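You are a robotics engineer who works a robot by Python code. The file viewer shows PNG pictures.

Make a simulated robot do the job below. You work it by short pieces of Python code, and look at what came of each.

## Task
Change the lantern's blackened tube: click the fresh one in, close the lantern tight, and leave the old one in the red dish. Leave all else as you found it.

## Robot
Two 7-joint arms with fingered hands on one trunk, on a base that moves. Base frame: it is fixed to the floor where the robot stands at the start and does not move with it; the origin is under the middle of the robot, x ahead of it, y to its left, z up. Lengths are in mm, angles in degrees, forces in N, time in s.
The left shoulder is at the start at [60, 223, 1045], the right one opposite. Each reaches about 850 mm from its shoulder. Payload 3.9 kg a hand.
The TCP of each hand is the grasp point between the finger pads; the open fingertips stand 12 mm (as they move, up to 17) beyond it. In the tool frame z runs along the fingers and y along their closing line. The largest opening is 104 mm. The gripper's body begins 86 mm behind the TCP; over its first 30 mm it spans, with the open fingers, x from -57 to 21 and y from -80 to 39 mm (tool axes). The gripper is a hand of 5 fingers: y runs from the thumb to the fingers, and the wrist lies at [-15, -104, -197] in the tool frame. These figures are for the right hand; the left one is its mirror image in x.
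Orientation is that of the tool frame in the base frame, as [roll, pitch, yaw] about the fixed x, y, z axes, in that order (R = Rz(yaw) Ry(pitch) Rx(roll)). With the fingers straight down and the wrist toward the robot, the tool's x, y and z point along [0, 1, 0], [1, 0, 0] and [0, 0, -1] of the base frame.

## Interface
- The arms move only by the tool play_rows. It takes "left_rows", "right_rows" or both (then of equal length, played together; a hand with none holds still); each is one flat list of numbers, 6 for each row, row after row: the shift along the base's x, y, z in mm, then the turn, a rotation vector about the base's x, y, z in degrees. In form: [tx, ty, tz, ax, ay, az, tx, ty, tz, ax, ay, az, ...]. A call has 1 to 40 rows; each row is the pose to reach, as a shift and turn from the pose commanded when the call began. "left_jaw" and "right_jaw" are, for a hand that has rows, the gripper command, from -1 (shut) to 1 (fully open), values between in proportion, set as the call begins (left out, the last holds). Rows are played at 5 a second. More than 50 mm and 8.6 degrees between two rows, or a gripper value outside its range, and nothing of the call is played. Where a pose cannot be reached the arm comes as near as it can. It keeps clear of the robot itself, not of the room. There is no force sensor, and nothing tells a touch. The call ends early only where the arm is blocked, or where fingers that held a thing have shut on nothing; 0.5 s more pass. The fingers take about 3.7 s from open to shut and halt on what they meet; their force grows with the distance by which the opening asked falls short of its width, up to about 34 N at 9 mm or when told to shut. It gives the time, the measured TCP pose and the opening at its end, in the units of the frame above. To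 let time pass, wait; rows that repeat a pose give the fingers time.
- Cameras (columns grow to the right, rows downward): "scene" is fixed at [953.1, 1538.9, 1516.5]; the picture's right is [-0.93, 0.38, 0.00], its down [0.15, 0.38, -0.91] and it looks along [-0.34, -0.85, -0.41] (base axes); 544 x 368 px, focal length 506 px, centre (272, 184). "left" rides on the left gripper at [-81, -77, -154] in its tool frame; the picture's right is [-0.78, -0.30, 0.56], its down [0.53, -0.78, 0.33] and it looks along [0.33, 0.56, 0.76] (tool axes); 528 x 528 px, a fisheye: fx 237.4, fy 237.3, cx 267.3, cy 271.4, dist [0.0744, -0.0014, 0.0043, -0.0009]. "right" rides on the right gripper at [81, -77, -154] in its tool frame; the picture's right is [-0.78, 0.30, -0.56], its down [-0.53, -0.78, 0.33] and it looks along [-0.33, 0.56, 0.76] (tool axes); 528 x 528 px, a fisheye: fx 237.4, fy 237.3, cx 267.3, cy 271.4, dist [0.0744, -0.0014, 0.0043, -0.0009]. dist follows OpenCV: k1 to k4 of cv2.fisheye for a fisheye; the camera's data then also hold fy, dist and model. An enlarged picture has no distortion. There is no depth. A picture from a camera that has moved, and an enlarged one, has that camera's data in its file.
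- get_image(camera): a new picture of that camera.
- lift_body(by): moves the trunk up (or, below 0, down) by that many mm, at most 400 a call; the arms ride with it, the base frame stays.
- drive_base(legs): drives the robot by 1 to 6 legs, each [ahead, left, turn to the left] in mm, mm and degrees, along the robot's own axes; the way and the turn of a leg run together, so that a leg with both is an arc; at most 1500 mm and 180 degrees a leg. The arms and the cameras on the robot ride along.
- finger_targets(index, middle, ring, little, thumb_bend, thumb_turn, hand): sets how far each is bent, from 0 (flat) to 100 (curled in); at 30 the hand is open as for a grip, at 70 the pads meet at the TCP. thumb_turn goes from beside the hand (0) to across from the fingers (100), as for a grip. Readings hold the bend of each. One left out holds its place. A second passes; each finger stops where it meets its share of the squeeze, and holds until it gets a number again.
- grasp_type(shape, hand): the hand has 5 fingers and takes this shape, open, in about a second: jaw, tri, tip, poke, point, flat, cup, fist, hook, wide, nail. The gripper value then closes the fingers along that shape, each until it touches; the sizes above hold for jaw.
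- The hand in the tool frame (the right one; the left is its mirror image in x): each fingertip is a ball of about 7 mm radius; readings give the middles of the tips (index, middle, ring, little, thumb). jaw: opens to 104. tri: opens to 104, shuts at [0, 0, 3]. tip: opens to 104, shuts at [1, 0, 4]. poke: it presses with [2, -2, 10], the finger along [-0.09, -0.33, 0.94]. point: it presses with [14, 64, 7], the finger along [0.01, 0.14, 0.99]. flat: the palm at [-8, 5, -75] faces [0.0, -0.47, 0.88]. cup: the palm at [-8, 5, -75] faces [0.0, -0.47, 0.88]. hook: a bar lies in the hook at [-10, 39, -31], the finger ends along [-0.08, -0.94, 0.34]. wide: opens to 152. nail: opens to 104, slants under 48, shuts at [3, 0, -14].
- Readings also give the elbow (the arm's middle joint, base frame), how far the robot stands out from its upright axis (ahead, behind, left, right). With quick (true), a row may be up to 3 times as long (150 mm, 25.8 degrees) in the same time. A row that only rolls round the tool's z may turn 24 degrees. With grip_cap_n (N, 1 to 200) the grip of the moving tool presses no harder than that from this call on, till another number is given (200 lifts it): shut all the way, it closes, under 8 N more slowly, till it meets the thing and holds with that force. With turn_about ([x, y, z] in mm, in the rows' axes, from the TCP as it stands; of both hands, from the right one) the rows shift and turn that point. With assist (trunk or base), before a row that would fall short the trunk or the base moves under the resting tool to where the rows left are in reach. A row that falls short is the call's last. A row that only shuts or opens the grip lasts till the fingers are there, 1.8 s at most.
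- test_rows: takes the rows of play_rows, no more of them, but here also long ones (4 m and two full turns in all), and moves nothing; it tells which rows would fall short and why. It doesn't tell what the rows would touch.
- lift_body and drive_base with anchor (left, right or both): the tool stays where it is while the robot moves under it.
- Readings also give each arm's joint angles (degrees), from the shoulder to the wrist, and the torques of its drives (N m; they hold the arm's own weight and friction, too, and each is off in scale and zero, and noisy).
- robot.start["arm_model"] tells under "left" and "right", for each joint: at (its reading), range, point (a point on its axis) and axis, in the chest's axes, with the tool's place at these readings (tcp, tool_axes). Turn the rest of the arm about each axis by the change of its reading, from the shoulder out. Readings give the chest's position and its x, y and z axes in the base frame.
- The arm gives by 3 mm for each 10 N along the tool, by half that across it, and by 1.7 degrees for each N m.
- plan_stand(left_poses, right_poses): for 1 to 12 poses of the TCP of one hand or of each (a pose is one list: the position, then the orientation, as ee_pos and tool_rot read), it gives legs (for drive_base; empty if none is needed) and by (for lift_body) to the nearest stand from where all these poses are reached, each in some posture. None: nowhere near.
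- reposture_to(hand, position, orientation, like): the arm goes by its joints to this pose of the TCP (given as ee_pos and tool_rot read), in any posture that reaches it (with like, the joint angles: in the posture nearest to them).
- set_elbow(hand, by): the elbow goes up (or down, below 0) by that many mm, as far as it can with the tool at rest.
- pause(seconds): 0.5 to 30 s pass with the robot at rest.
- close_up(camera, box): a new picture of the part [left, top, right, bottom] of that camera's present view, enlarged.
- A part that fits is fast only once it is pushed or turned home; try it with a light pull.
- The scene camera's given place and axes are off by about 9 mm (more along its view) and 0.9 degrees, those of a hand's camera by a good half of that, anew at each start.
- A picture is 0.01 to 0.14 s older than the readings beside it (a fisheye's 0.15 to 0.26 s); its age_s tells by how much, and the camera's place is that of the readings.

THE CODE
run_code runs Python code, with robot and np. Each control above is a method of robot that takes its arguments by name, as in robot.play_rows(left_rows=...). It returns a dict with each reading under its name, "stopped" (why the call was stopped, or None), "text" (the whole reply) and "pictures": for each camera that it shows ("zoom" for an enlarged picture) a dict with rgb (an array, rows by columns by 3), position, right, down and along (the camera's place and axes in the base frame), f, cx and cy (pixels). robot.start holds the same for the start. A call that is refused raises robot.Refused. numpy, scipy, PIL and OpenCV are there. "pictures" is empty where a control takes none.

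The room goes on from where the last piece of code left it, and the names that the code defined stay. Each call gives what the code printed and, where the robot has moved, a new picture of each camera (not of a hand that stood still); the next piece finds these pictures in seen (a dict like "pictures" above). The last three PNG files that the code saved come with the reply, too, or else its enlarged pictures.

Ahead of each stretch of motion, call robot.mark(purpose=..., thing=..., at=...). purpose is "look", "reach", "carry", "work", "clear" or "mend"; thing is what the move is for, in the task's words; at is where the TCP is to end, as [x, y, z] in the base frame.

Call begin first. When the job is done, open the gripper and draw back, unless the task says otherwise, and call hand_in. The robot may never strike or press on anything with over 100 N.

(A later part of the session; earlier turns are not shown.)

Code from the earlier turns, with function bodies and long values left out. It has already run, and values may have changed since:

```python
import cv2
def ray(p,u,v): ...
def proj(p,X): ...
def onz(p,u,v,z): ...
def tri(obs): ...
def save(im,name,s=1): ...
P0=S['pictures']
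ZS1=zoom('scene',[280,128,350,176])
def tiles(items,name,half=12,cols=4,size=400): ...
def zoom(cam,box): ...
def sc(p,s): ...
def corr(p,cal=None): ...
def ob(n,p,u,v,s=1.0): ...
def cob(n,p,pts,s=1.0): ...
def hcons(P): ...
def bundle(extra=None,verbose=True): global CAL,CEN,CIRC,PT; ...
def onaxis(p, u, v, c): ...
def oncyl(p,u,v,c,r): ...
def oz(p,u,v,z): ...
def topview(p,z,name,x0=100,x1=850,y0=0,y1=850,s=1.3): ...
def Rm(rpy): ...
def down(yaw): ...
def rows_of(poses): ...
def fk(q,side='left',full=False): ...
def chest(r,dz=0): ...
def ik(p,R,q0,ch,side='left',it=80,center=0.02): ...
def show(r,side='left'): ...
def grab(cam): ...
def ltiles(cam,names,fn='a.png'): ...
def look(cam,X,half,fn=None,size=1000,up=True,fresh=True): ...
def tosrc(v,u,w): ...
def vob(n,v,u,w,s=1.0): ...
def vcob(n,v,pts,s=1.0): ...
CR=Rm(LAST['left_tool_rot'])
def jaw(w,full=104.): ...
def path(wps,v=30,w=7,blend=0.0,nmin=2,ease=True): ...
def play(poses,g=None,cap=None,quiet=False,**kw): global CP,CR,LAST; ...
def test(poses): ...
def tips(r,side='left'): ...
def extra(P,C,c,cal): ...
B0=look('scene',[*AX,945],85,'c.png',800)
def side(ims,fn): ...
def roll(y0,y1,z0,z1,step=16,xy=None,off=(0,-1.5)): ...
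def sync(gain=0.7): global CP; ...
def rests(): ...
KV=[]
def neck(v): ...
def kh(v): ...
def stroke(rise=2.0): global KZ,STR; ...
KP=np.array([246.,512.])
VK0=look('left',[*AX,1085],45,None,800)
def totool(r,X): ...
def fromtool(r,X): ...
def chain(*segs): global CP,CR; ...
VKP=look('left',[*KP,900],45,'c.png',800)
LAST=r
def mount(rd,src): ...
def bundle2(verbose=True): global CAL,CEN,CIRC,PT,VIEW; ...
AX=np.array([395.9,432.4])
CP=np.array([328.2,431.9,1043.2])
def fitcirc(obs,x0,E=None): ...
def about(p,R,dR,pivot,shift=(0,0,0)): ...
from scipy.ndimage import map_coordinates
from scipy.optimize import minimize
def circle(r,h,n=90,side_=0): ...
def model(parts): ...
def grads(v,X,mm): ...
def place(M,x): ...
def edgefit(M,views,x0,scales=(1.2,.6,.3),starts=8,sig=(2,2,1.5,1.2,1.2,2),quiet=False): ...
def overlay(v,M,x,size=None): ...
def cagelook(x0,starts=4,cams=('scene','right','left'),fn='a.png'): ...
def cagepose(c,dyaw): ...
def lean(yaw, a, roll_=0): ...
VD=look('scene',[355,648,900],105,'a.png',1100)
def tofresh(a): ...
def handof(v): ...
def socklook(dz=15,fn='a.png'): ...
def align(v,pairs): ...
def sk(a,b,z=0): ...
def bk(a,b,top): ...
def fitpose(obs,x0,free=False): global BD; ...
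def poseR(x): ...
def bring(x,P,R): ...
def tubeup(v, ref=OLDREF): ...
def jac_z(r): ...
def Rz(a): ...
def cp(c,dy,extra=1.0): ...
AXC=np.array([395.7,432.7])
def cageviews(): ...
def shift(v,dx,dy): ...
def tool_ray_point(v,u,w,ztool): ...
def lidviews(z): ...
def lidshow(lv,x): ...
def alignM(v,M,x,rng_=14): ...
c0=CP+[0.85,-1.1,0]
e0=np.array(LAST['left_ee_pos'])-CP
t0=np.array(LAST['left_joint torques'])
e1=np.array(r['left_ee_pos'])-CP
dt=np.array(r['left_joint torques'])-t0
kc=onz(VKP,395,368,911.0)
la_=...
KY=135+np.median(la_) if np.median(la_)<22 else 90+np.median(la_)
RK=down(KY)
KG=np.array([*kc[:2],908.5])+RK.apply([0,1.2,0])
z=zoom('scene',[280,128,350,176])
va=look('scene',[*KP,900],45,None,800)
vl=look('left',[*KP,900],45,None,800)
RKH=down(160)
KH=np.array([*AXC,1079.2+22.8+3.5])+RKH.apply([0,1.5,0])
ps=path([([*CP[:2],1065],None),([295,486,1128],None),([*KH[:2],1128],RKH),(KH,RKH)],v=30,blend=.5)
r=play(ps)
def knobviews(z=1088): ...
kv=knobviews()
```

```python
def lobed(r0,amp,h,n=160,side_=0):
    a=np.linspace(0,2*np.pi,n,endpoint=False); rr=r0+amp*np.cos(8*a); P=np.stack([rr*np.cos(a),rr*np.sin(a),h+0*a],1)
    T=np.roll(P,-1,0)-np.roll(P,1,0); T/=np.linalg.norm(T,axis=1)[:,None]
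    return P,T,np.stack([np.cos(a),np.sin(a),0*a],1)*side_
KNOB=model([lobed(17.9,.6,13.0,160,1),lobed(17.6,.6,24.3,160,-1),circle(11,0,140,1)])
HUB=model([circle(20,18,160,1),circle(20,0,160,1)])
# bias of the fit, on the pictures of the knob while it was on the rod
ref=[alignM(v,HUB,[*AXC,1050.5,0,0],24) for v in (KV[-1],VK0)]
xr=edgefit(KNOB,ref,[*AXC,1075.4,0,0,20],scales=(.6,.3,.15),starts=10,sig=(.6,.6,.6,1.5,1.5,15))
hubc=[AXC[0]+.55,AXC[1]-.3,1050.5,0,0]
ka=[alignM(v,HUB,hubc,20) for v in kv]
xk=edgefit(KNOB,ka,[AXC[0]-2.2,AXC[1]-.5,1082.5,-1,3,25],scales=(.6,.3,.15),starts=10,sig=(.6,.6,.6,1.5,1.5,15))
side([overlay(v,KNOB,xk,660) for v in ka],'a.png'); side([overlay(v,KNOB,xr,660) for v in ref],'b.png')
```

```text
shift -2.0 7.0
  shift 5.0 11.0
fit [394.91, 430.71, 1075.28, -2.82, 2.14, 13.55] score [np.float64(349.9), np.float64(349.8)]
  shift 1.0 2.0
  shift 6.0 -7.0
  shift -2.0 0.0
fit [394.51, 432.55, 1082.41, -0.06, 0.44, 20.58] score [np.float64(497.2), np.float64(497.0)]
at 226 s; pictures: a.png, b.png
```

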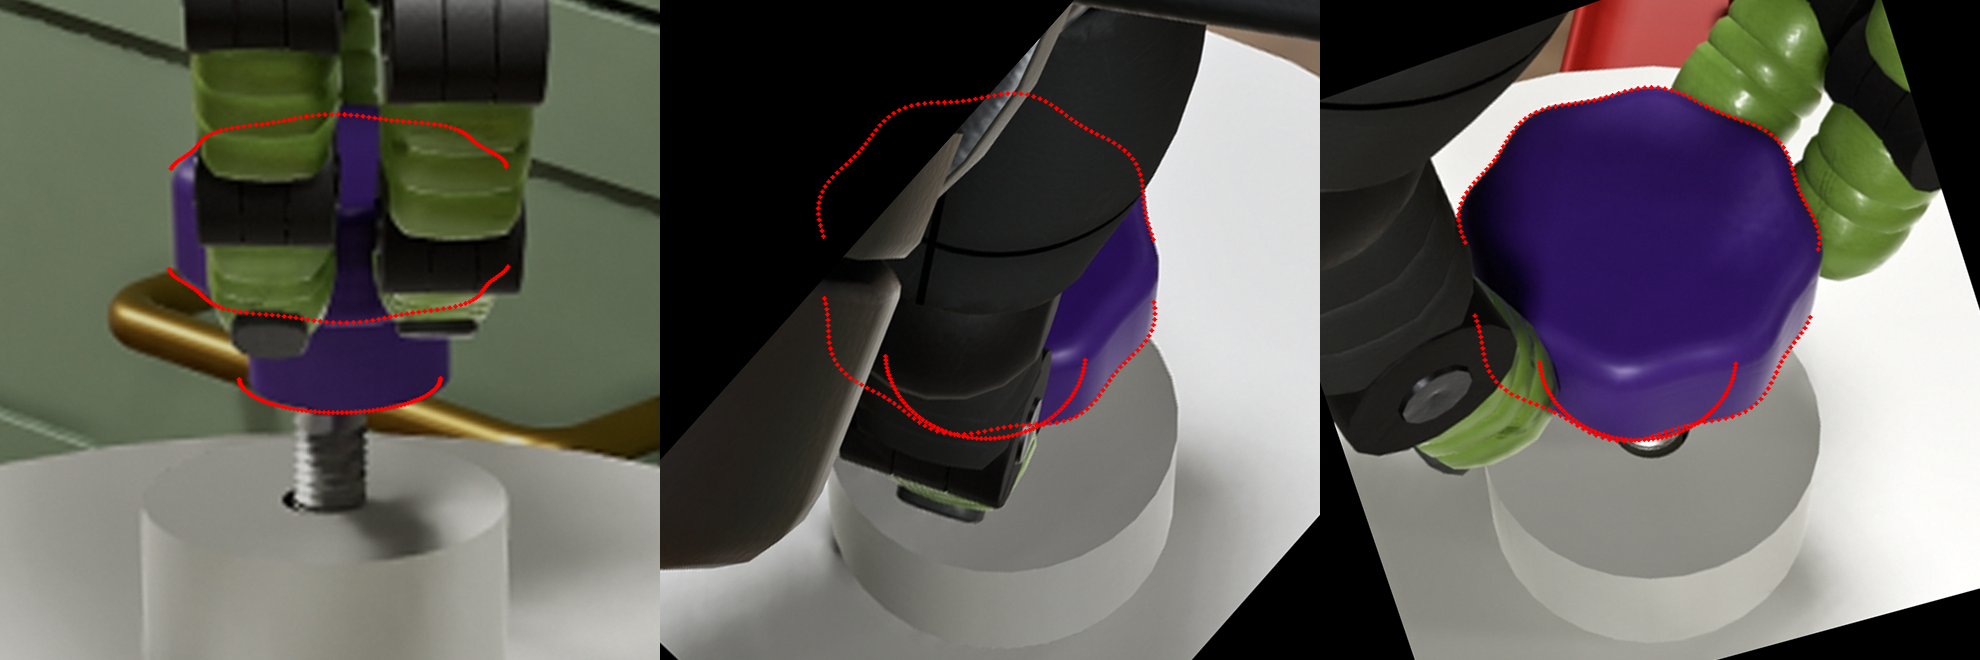

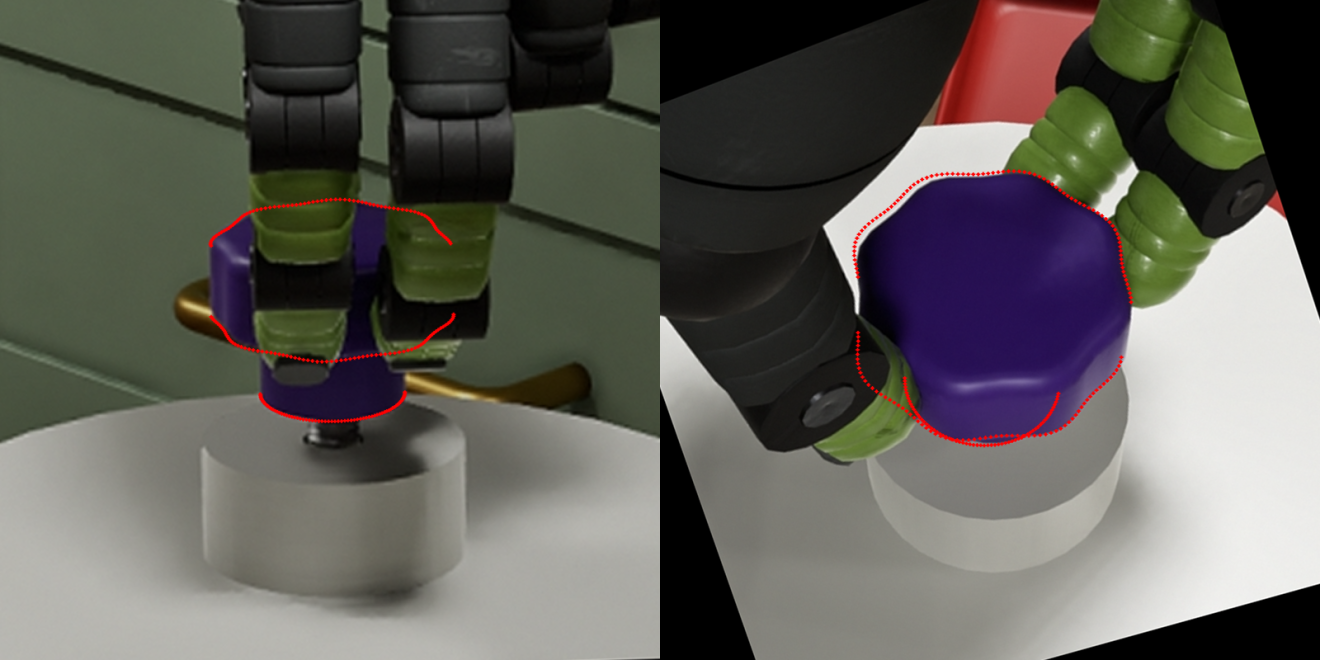

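```python
xk6=np.array([AXC[0]-2.1,AXC[1]-.3,1082.4,-0.6,2.9,0])
g1=bring(xk6,[*AXC,1080.8],Rz(0)); e0=np.array(LAST['left_ee_pos'])-CP
ps=path([g1],v=1.5,w=2)+[(g1[0]-[0,0,d],g1[1]) for d in (1.2,2.8,4.5,6.2,7.6)]
r=play(ps); print(r['left_fingertips'])
kv=knobviews(1083)
AX0=np.array([396.2,431.8])
def relook(ref):
    """same virtual scene view as an earlier one, pixel for pixel"""
    sz=ref['rgb'].shape[0]; g=np.arange(sz)+.5; U,V=np.meshgrid(g,g)
    X=ref['position']+1300*(((U-ref['cx'])/ref['f'])[...,None]*ref['right']+((V-ref['cy'])/ref['f'])[...,None]*ref['down']+ref['along'])
    full=dict(ref['srcc'],f=P0['scene']['f'],cx=272.,cy=184.); c=proj(full,X[::sz-1,::sz-1].reshape(-1,3))
    z=zoom('scene',[*c.min(0),*(c.max(0)+1)]); q=proj(dict(ref['srcc'],f=z['f'],cx=z['cx'],cy=z['cy']),X).astype(np.float32)
    return dict(ref,rgb=cv2.remap(z['rgb'],q[...,0]-.5,q[...,1]-.5,cv2.INTER_CUBIC))
v=relook(KV[0]); print('knob up',kh(v)); side([KV[-2],v],'b.png')
```

```text
t 227.2 n 7 pos [397.7, 433.7, 1096.1] rot [178.6, 2.4, 159.7] err [ 0.6 -0.5 -0.3] [-0.1  0.2 -0.3] w 25.7 stop None ["left joints allow a turn about the tool's z of: [260.0, -80.0]"] 
   q [103.4, 75.5, -91.4, 120.2, 60.5, -109.8, 106.4] tau [9.81, -3.81, 9.14, -0.67, -0.51, -0.37, 0.14] elbow [111.8, 535.4, 1248.8]
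[[-8.4, 18.1, 5.1], [8.0, 19.4, 4.0], [25.3, -3.5, -65.0], [36.7, -4.6, -69.2], [0.4, -24.0, 2.4]]
knob up 4.75689684369538
at 227 s; pictures: scene, left, a.png, b.png
```

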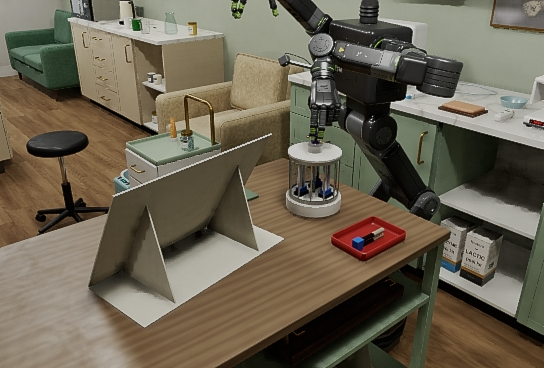

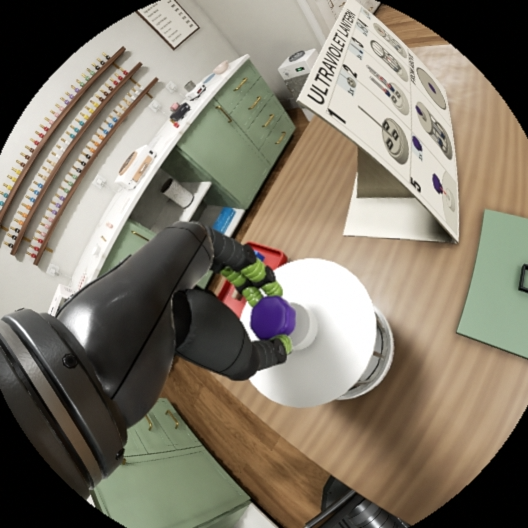

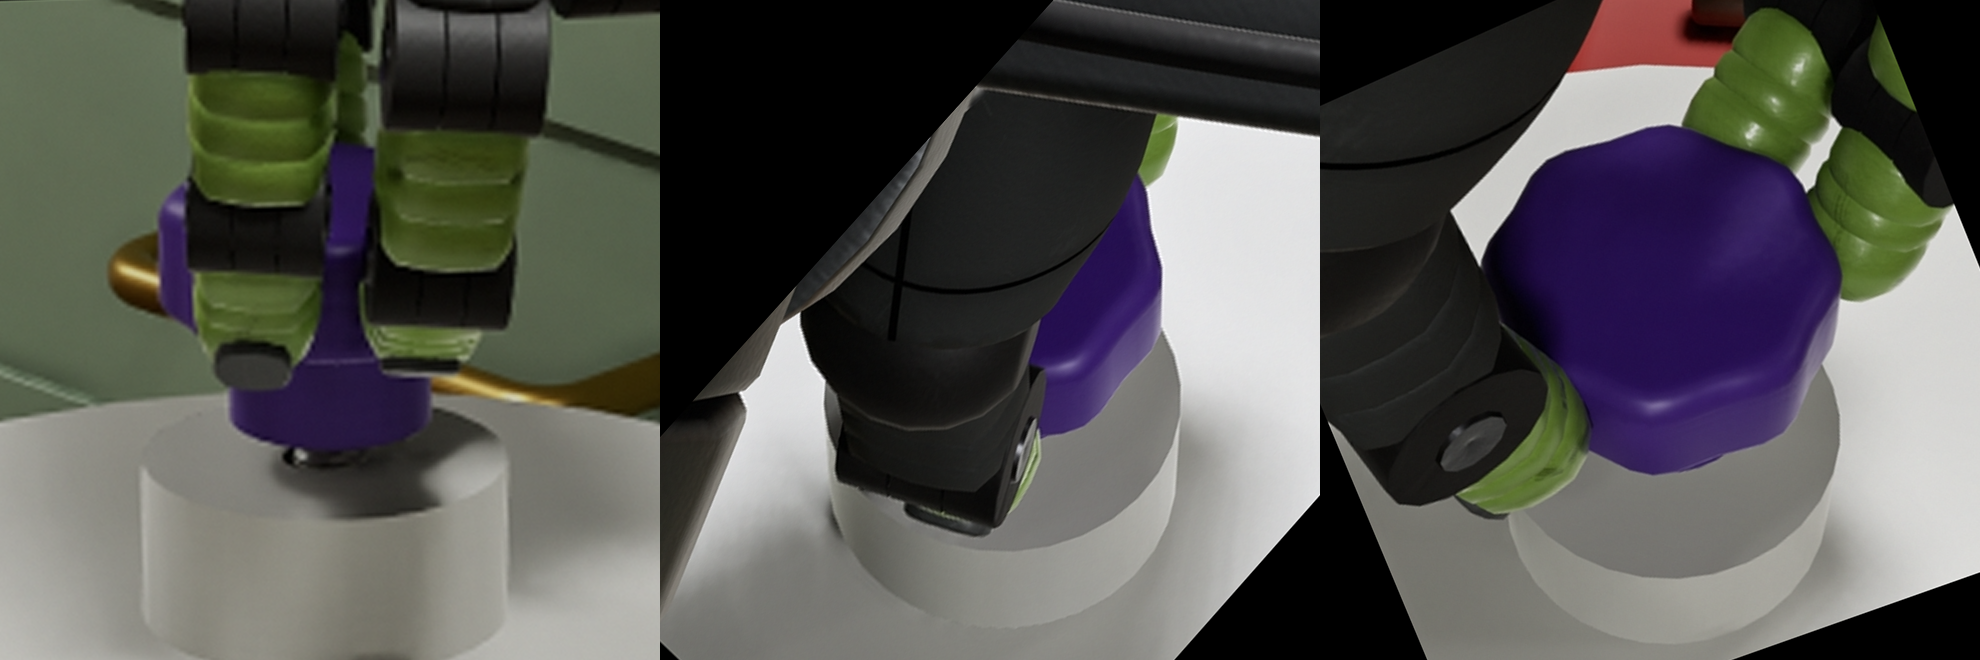

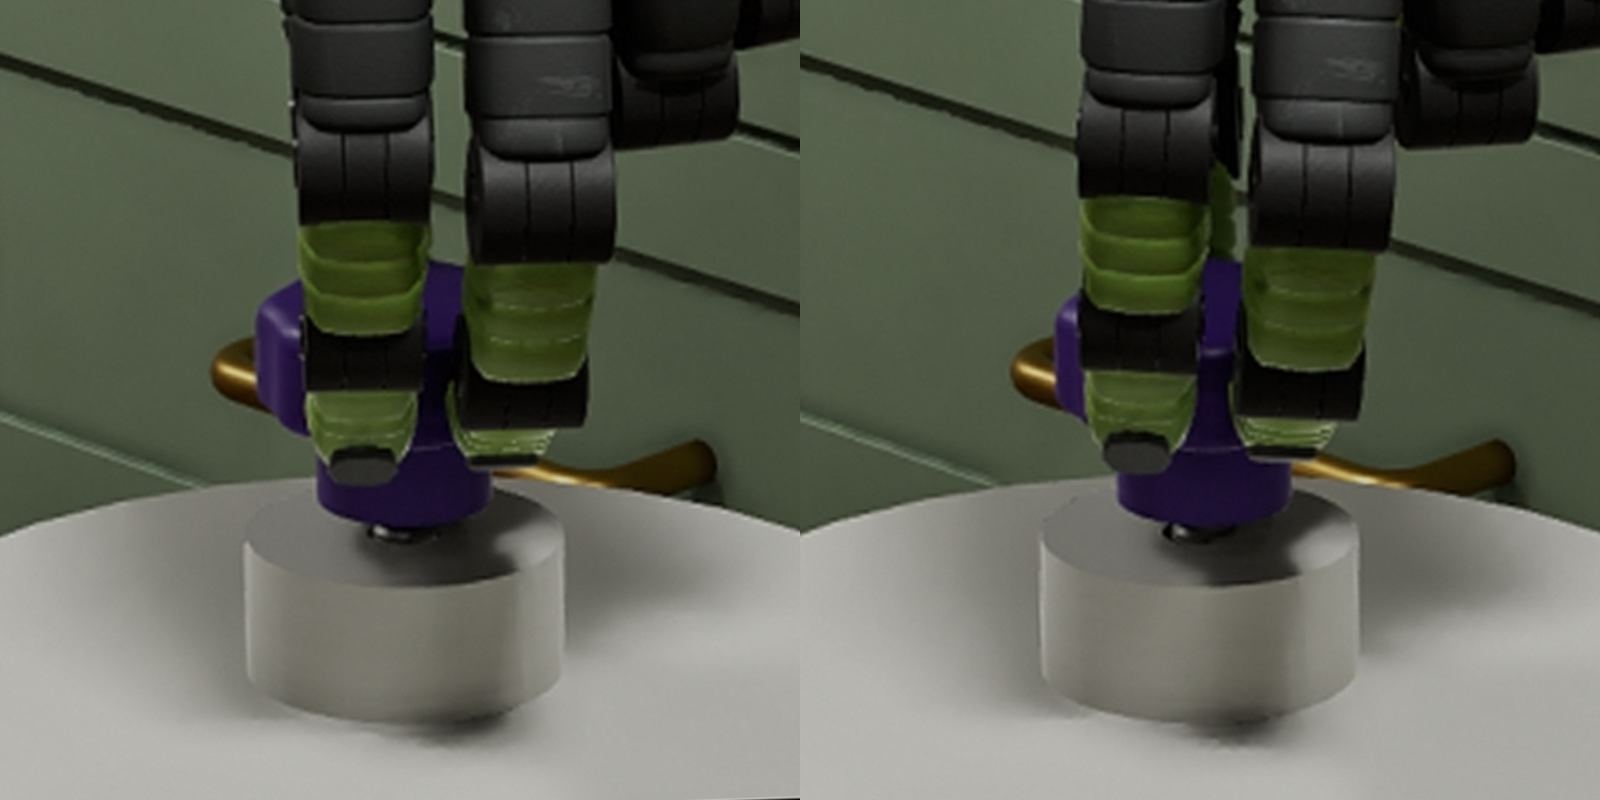

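```python
robot.mark(purpose='work',thing="the lantern's knob",at=[*AXC,1091])
n=24; k=np.arange(n); sp=np.minimum(1,np.minimum((k+1)/2.5,(n-k)/2.5)); ts=np.cumsum(sp/sp.sum())
piv=np.array([AXC[0],AXC[1]+0.3,CP[2]])
ps=[about(CP,CR,[0,0,-177*t],piv,(0,0,-0.62*t-0.9*min(1,(i+1)/3))) for i,t in enumerate(ts)]
t=robot.test_rows(left_rows=rows_of(ps))['text']; print(t.split('\n')[0])
if t.startswith('every'):
    r=play(ps,cap=12); print(r['left_fingertips'])
    v=relook(KV[0]); print('knob up',kh(v)); side([v,relook(B0)],'b.png')
```

```text
every row is in reach
t 232.4 n 24 pos [394.2, 431.1, 1095.8] rot [178.3, 2.3, -17.3] err [-0.1 -0.7  0.9] [-0.2 -0.2 -0.3] w 25.8 stop None ["left joints allow a turn about the tool's z of: [70.0, -260.0]"] 
   q [101.7, 68.9, -93.5, 71.8, 130.1, -106.7, -95.1] tau [10.91, -4.87, 8.32, 0.59, 0.58, -0.03, 0.1] elbow [149.6, 522.6, 1249.1]
[[-8.6, 16.8, 4.4], [10.5, 18.5, 3.5], [25.3, -3.5, -65.0], [36.7, -4.6, -69.2], [0.4, -24.0, 2.4]]
knob up 4.201780902267173
at 232 s; pictures: scene, left, b.png
```

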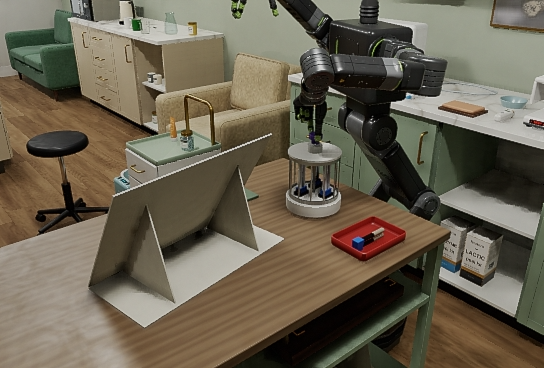

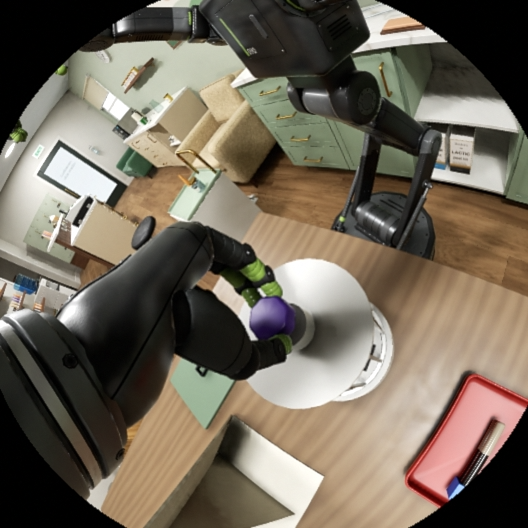

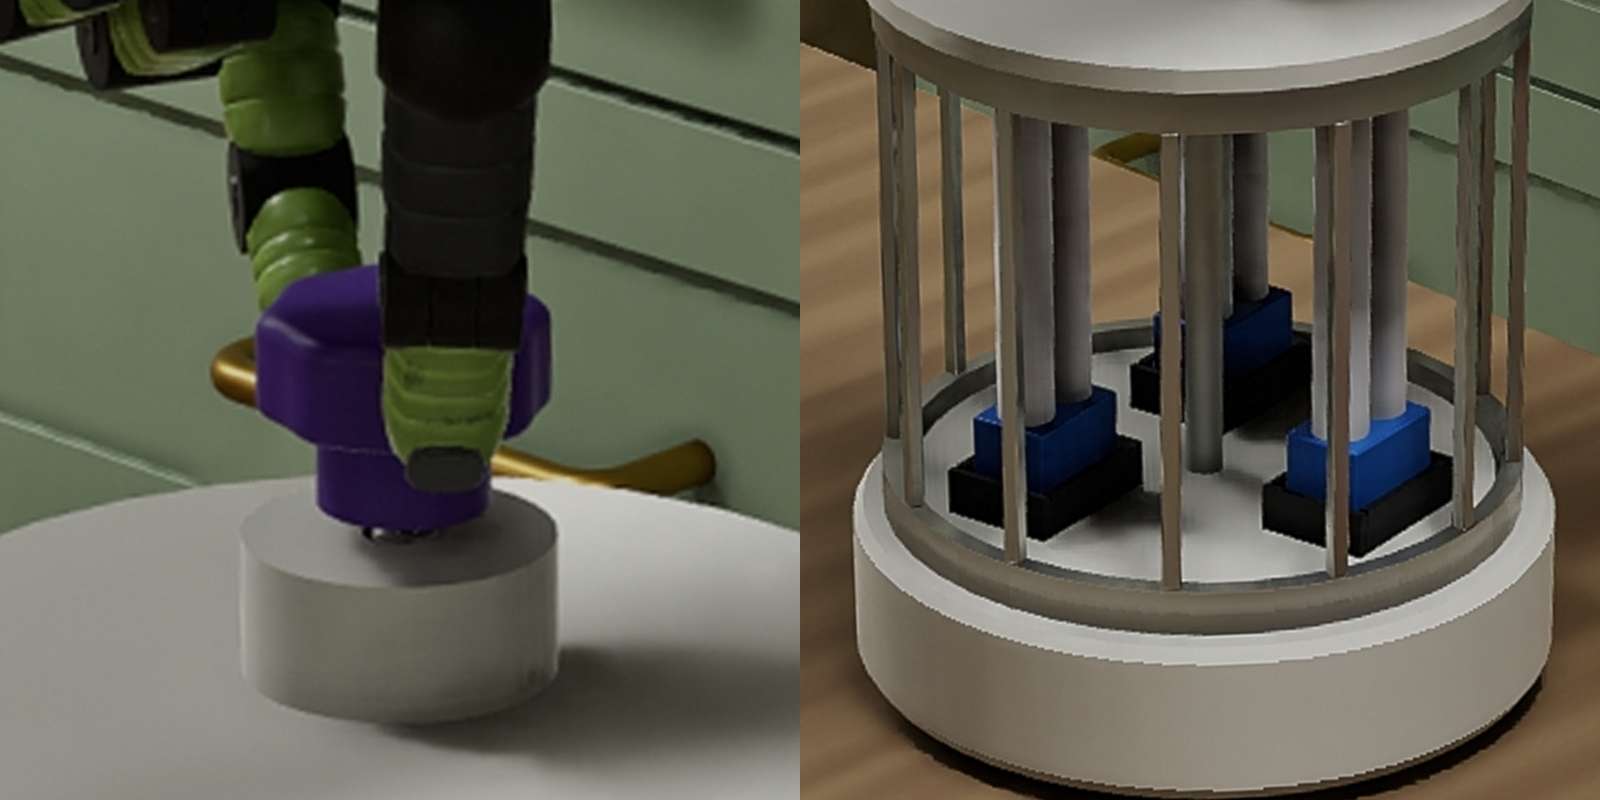

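```python
h=kh(v); AXK=np.array([395.9,432.5]); YAW=-17
def back(h,y1=163):
    r=play([(CP,CR)],g=jaw(44),quiet=True)
    if r['left_width']<40: r=play([(CP,CR)],g=jaw(44),quiet=True)
    sync(0.15)
    r=play(roll(YAW,y1,CP[2],1090.6+h,step=20,xy=AXK,off=(0,-1)),quiet=True); print('err free',np.array(r['left_ee_pos'])-CP); sync(0.15)
for i in range(6):
    back(h)
    play([(CP,CR)],g=-1,cap=14,quiet=True)
    r=play(roll(163,-17,1090.6+h,1090.6+h-0.8,step=16,xy=AXK,off=(0,-1)),quiet=True)
    v=relook(KV[0]); h2=kh(v); print('knob up',round(h2,2),'step',round(h-h2,2),'err',np.array(r['left_ee_pos'])-CP,r['left_width'],r['left_joint torques'])
    ok=abs(h-h2-0.61)<0.2; h=h2
    if not ok or h<0.7: break
side([v,relook(B0)],'b.png')
```

```text
err free [-0.8 -0.2 -0.4]
knob up 3.61 step 0.6 err [ 0.6 -0.5  1. ] 26.9 [10.81, -5.27, 9.51, 1.56, 1.05, -0.07, 0.15]
err free [-0.3 -0.8 -0.1]
knob up 3.03 step 0.58 err [-0.   0.8  1.6] 25.5 [11.33, -4.93, 9.87, 1.25, 0.76, 0.23, 0.09]
err free [-0.5  0.7 -0.7]
knob up 2.43 step 0.6 err [0.4 1.7 1.3] 24.5 [11.54, -4.47, 9.6, 0.95, 0.63, 0.22, 0.14]
err free [-0.2  0.3  0.5]
knob up 1.79 step 0.63 err [0.4 0.8 1. ] 27.8 [11.43, -4.66, 9.16, 1.21, 1.06, -0.43, 0.19]
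err free [-0.6 -0.7 -0.3]
knob up 1.14 step 0.65 err [ 1.6  0.3 -0.7] 26.8 [11.44, -4.66, 9.59, 0.73, 0.75, -0.12, 0.16]
err free [ 0.2 -0.8  0.3]
knob up 0.55 step 0.6 err [ 1.2  0.5 -0.4] 26.8 [11.13, -5.41, 9.54, 1.29, 1.1, -0.31, 0.18]
at 285 s; pictures: scene, left, b.png
```

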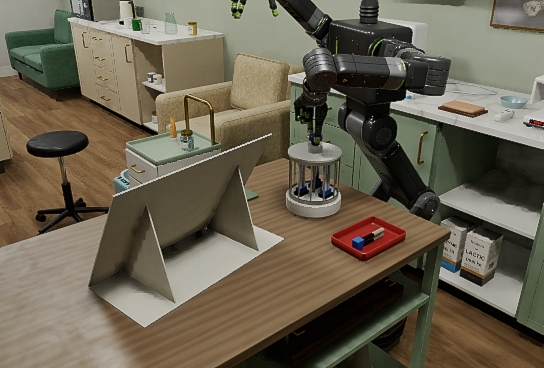

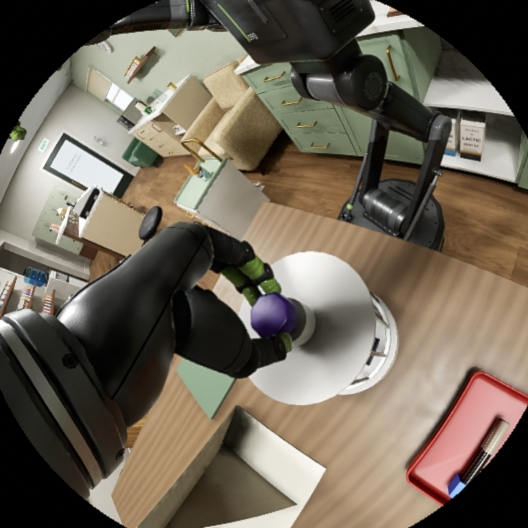

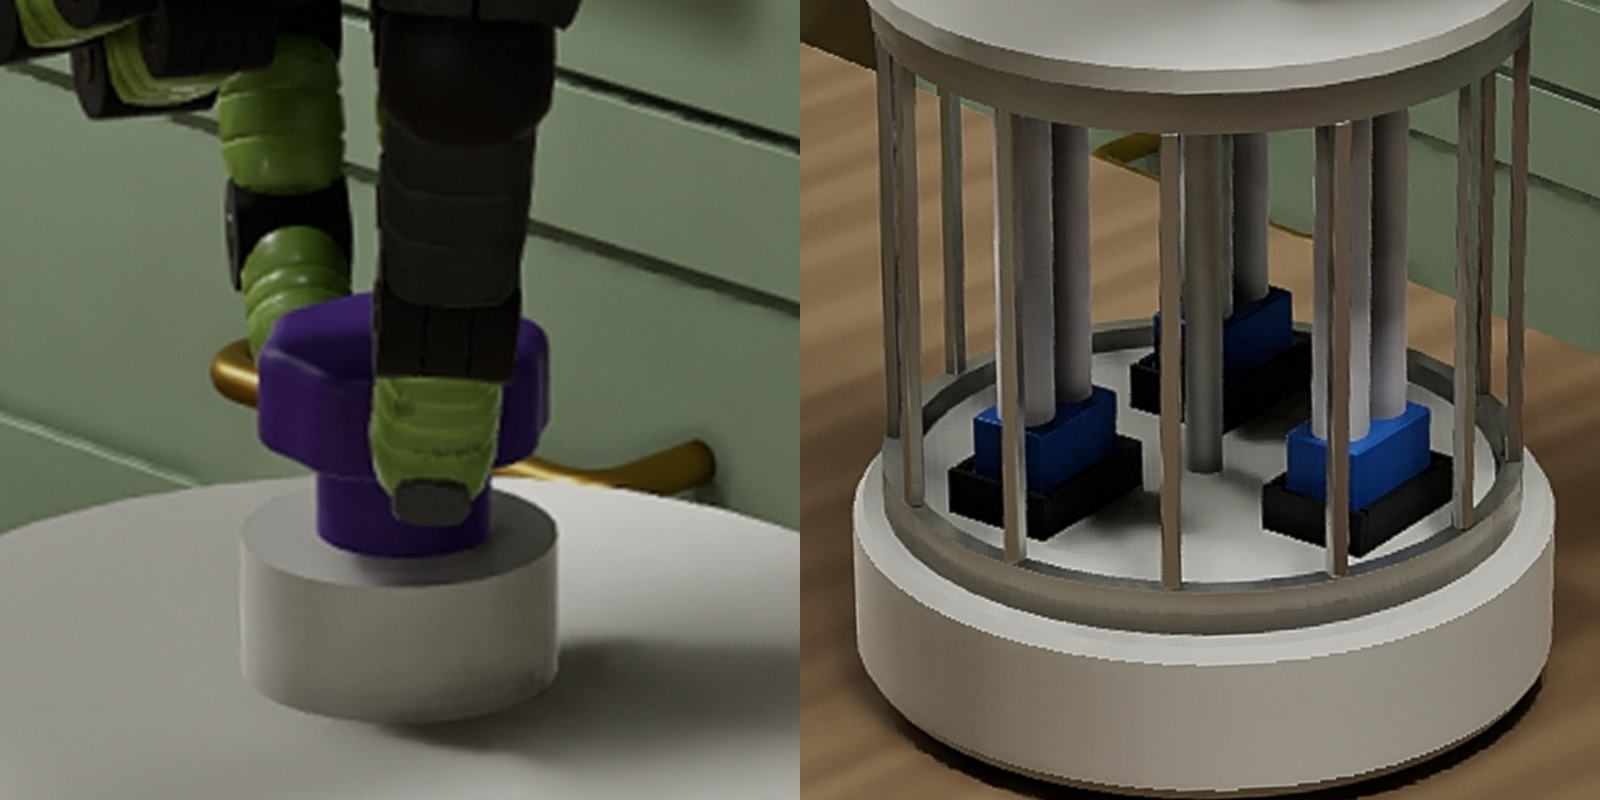

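```python
def knobangle(h=0):
    v=look('left',[*AXK,1085],36,None,660); best=[]
    M=model([lobed(17.9,.6,13.0,160,1),lobed(17.6,.6,24.3,160,-1)])
    a=v['rgb'].astype(np.float32); m=((a[...,2]-a[...,1])/(a.sum(2)+20)); m=np.clip(m*900,1,255); w=dict(v,rgb=np.dstack([m]*3).astype(np.uint8))
    G=grads(w,[*AXK,1085],.3)
    def cost(y):
        P,T,N=place(M,np.array([y[0],y[1],1068.4+h,0,0,y[2]])); d=v['position']-P; d/=np.linalg.norm(d,axis=1)[:,None]; wt=np.clip((N*d).sum(1)*8,0,1)
        q=proj(v,P); return -(wt*np.sqrt(map_coordinates(G[0]+G[2],[q[:,1]-.5,q[:,0]-.5],order=1))).sum()
    for a0_ in (0,11,22,33):
        for dx,dy in ((0,0),(1.5,0),(-1.5,0),(0,1.5),(0,-1.5)):
            y0=np.array([AXK[0]+dx,AXK[1]+dy,a0_]); best.append(minimize(cost,y0,method='Nelder-Mead',options=dict(initial_simplex=np.vstack([y0,y0+np.diag([.7,.7,5])]),xatol=.03,fatol=.01)))
    s=min(best,key=lambda s:s.fun); return s.x[2]%45,v
BREF=relook(B0)
def baseturn():
    b=relook(B0); out=[]
    for (x0,x1,y0,y1) in ((470,660,400,560),(340,400,200,560)):
        A=cv2.cvtColor(BREF['rgb'][y0:y1,x0:x1],cv2.COLOR_RGB2GRAY); Bm=cv2.cvtColor(b['rgb'][y0-12:y1+12,x0-60:x1+60],cv2.COLOR_RGB2GRAY)
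        f=lambda I:np.abs(cv2.Sobel(cv2.GaussianBlur(I.astype(np.float32),(0,0),1.5),cv2.CV_32F,1,0))
        res=cv2.matchTemplate(f(Bm),f(A),cv2.TM_CCOEFF_NORMED); j,i=np.unravel_index(res.argmax(),res.shape); out.append((int(i-60),int(j-12)))
    return out,b
def status():
    v=relook(KV[0]); hh=kh(v); a,vl=knobangle(max(hh,0)); bt,b=baseturn(); yaw=CR.as_euler('xyz',degrees=True)[2]
    print('yaw',round(yaw,1),'knob up',round(hh,2),'knob angle',round(a,1),'in hand',round((a-yaw+22.5)%45-22.5,1),'base px',bt,'tau',LAST['left_joint torques'],'tips',[LAST['left_fingertips'][i] for i in (0,1,4)])
    side([cv2.resize(x['rgb'],(660,660)) for x in (v,b,vl)],'b.png'); return a
A0=status()
back(h)
play([(CP,CR)],g=-1,cap=14,quiet=True); status()
r=play(roll(163,20,1090.6+h,1090.6,step=14,xy=AXK,off=(0,-1)),quiet=True); status()
r=play(roll(20,0,1090.6,1090.5,step=7,xy=AXK,off=(0,-1)),cap=20,quiet=True); status()
```

```text
yaw -17.0 knob up 0.56 knob angle 32.0 in hand 4.0 base px [(0, 0), (0, 0)] tau [11.13, -5.41, 9.54, 1.29, 1.1, -0.31, 0.18] tips [[-9.2, 20.8, 3.9], [7.2, 19.7, 3.9], [-1.0, -22.8, 3.2]]
err free [ 0.  -0.5 -1.2]
yaw 163.0 knob up 0.57 knob angle 31.4 in hand 3.4 base px [(0, 0), (0, 0)] tau [10.33, -3.91, 8.92, -0.52, -0.46, -0.21, 0.17] tips [[-9.2, 19.4, 3.1], [8.3, 20.0, 4.2], [-0.4, -22.6, 3.5]]
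yaw 20.0 knob up 0.25 knob angle 23.1 in hand 3.1 base px [(0, 0), (0, 0)] tau [8.7, -5.01, 9.99, 0.86, 0.65, 0.01, 0.15] tips [[-8.8, 20.0, 3.9], [9.3, 18.6, 4.6], [1.0, -23.5, 2.8]]
yaw 0.0 knob up 0.07 knob angle 4.0 in hand 4.0 base px [(0, 0), (0, 0)] tau [9.44, -4.64, 8.84, 1.3, 0.94, -0.61, 0.21] tips [[-7.9, 18.9, 4.1], [9.2, 17.8, 3.9], [-0.1, -23.0, 2.6]]
at 295 s; pictures: scene, left, b.png
```

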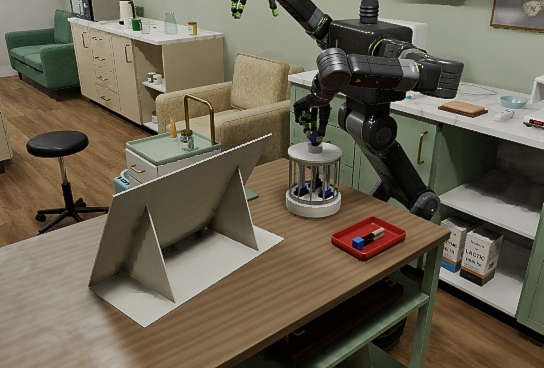

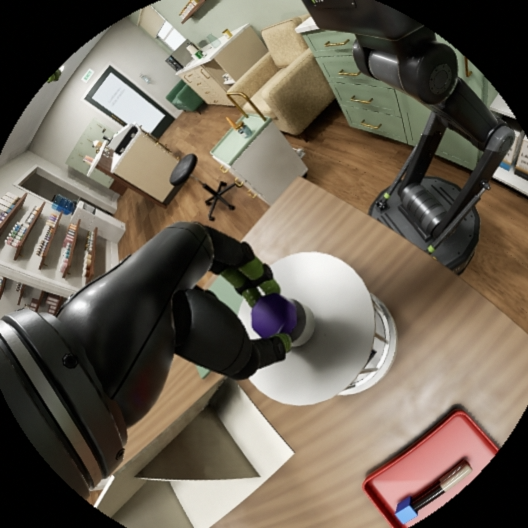

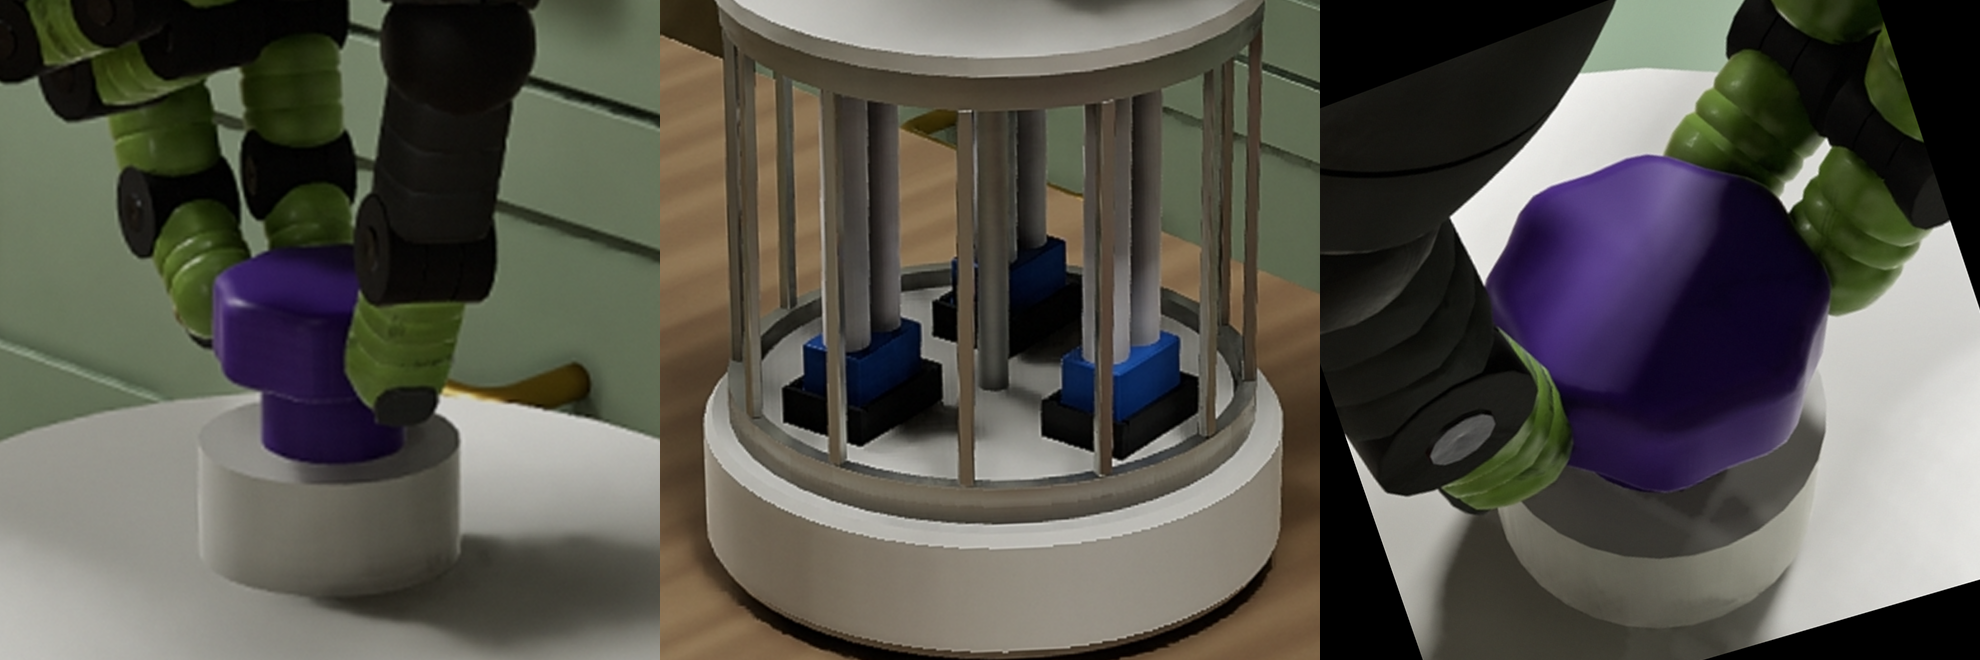

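```python
r=play(roll(0,-17,1090.5,1090.5,step=7,xy=AXK,off=(0,-1)),quiet=True); a=status()
Y1=a+45 if a>15 else a+90
back(0.0,Y1)
play([(CP,CR)],g=-1,cap=30,quiet=True); status()
YAW=Y1
r=play(roll(YAW,YAW-18,1090.6,1090.5,step=6,xy=AXK,off=(0,-1)),quiet=True); YAW-=18; a=status()
```

```text
yaw -17.0 knob up 0.04 knob angle 32.8 in hand 4.8 base px [(0, 0), (0, 0)] tau [10.74, -4.11, 8.93, 0.66, 0.76, -0.74, 0.21] tips [[-7.9, 18.9, 4.1], [9.2, 17.8, 3.9], [-0.1, -23.0, 2.6]]
err free [0.  1.6 1. ]
yaw 77.8 knob up 0.21 knob angle 32.7 in hand -0.0 base px [(0, 0), (0, 0)] tau [7.11, -4.14, 10.08, 0.68, 0.14, 1.1, 0.24] tips [[-8.7, 19.5, 4.1], [8.0, 20.3, 4.0], [0.7, -21.8, 3.2]]
yaw 59.8 knob up 0.12 knob angle 15.4 in hand 0.6 base px [(0, 0), (0, 0)] tau [6.62, -4.23, 10.48, 1.68, 0.77, 0.83, 0.26] tips [[-10.6, 19.0, 3.8], [8.8, 20.4, 3.2], [0.3, -20.7, 3.7]]
at 303 s; pictures: scene, left, b.png
```

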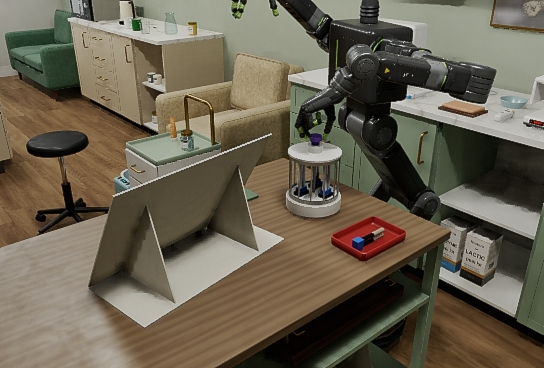

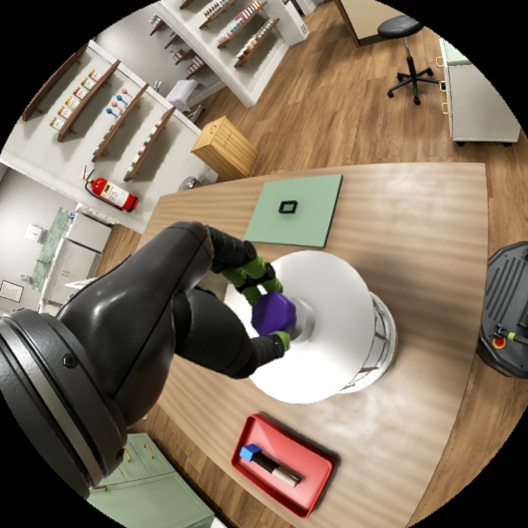

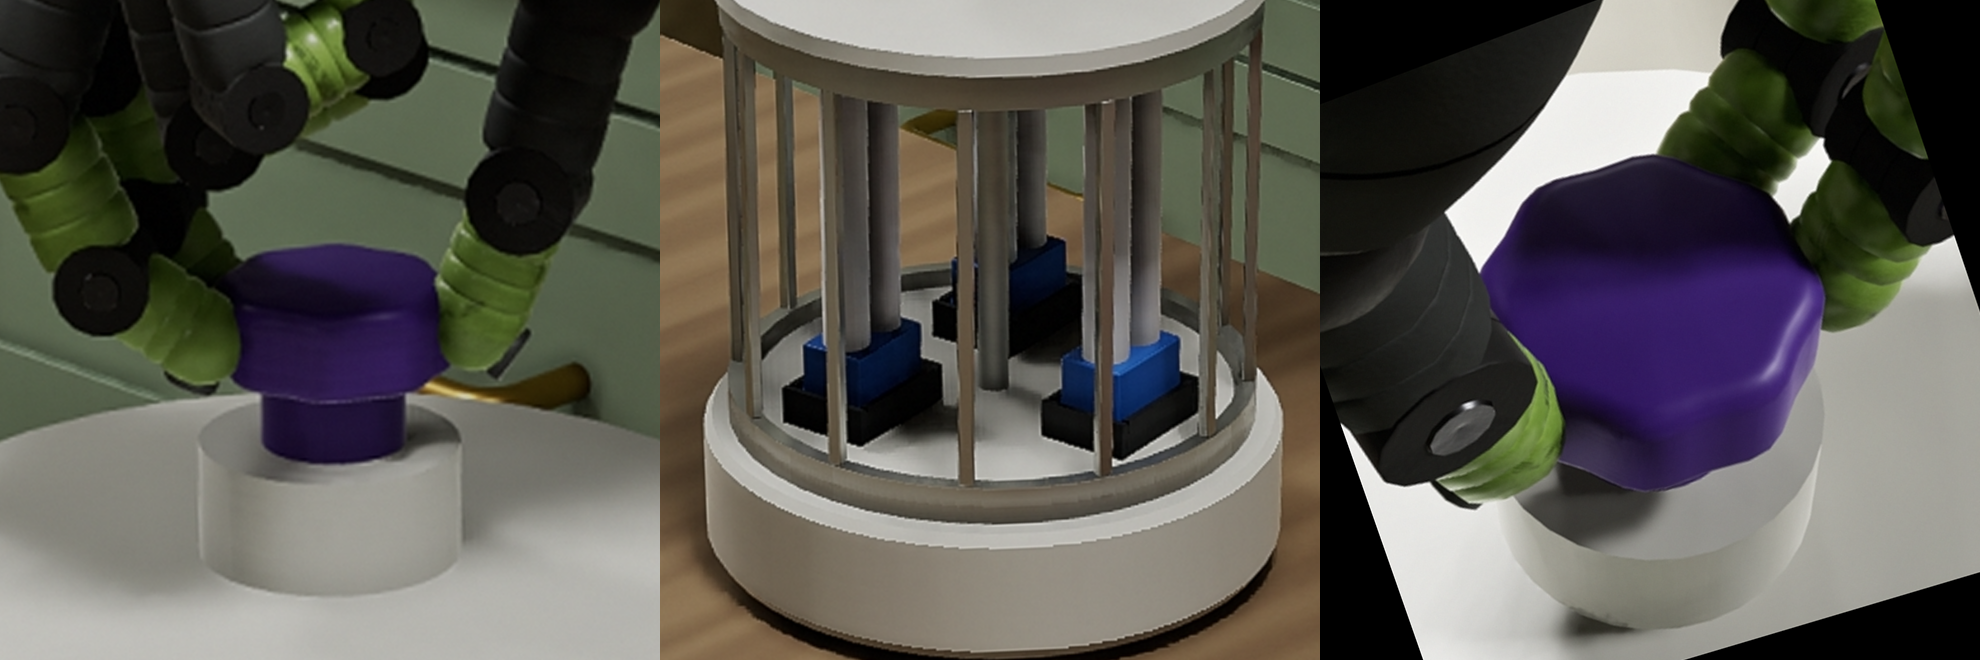

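```python
robot.mark(purpose='work',thing="the lantern's knob",at=[396,432,1090.5])
r=play(roll(YAW,YAW-18,1090.5,1090.5,step=6,xy=AXK,off=(0,-1)),quiet=True); YAW-=18; a=status()
print(YAW, r['stopped'])
```

```text
yaw 41.8 knob up 0.07 knob angle 44.9 in hand 3.1 base px [(0, 0), (0, 0)] tau [7.51, -4.6, 9.9, 2.44, 1.1, 0.36, 0.26] tips [[-10.6, 19.0, 3.8], [9.5, 20.2, 4.2], [-0.7, -20.1, 2.8]]
41.782155545513376 None
at 304 s; pictures: scene, left, b.png
```

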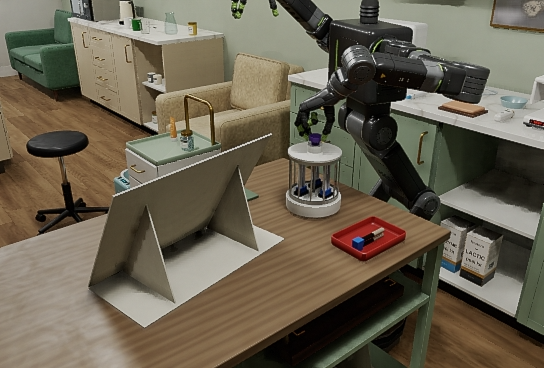

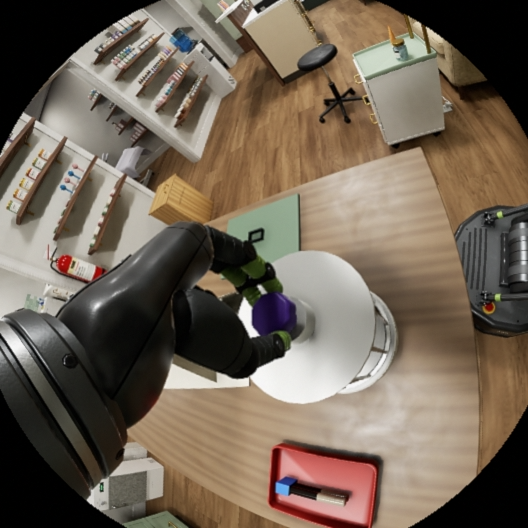

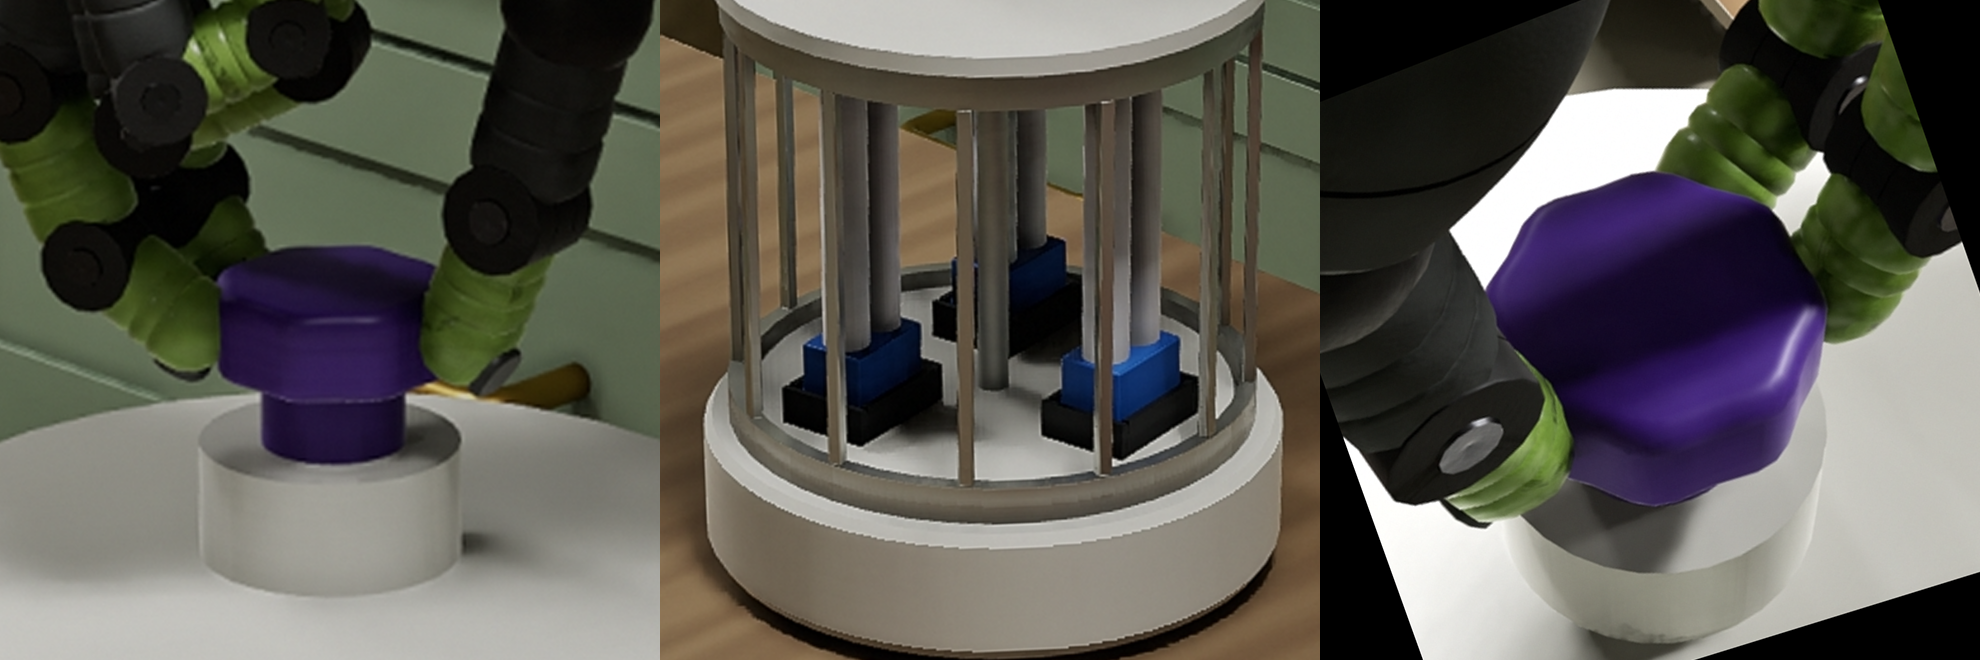

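```python
r=play(roll(YAW,YAW-20,1090.5,1090.5,step=6,xy=AXK,off=(0,-1)),quiet=True); YAW-=20; a=status()
print(YAW, r['stopped'])
```

```text
yaw 21.8 knob up 0.15 knob angle 24.8 in hand 3.0 base px [(0, 0), (0, 0)] tau [8.45, -3.75, 9.38, 2.54, 1.26, -0.41, 0.26] tips [[-10.6, 19.0, 3.8], [8.6, 19.3, 2.2], [-2.4, -23.0, 2.6]]
21.782155545513376 None
at 305 s; pictures: scene, left, b.png
```

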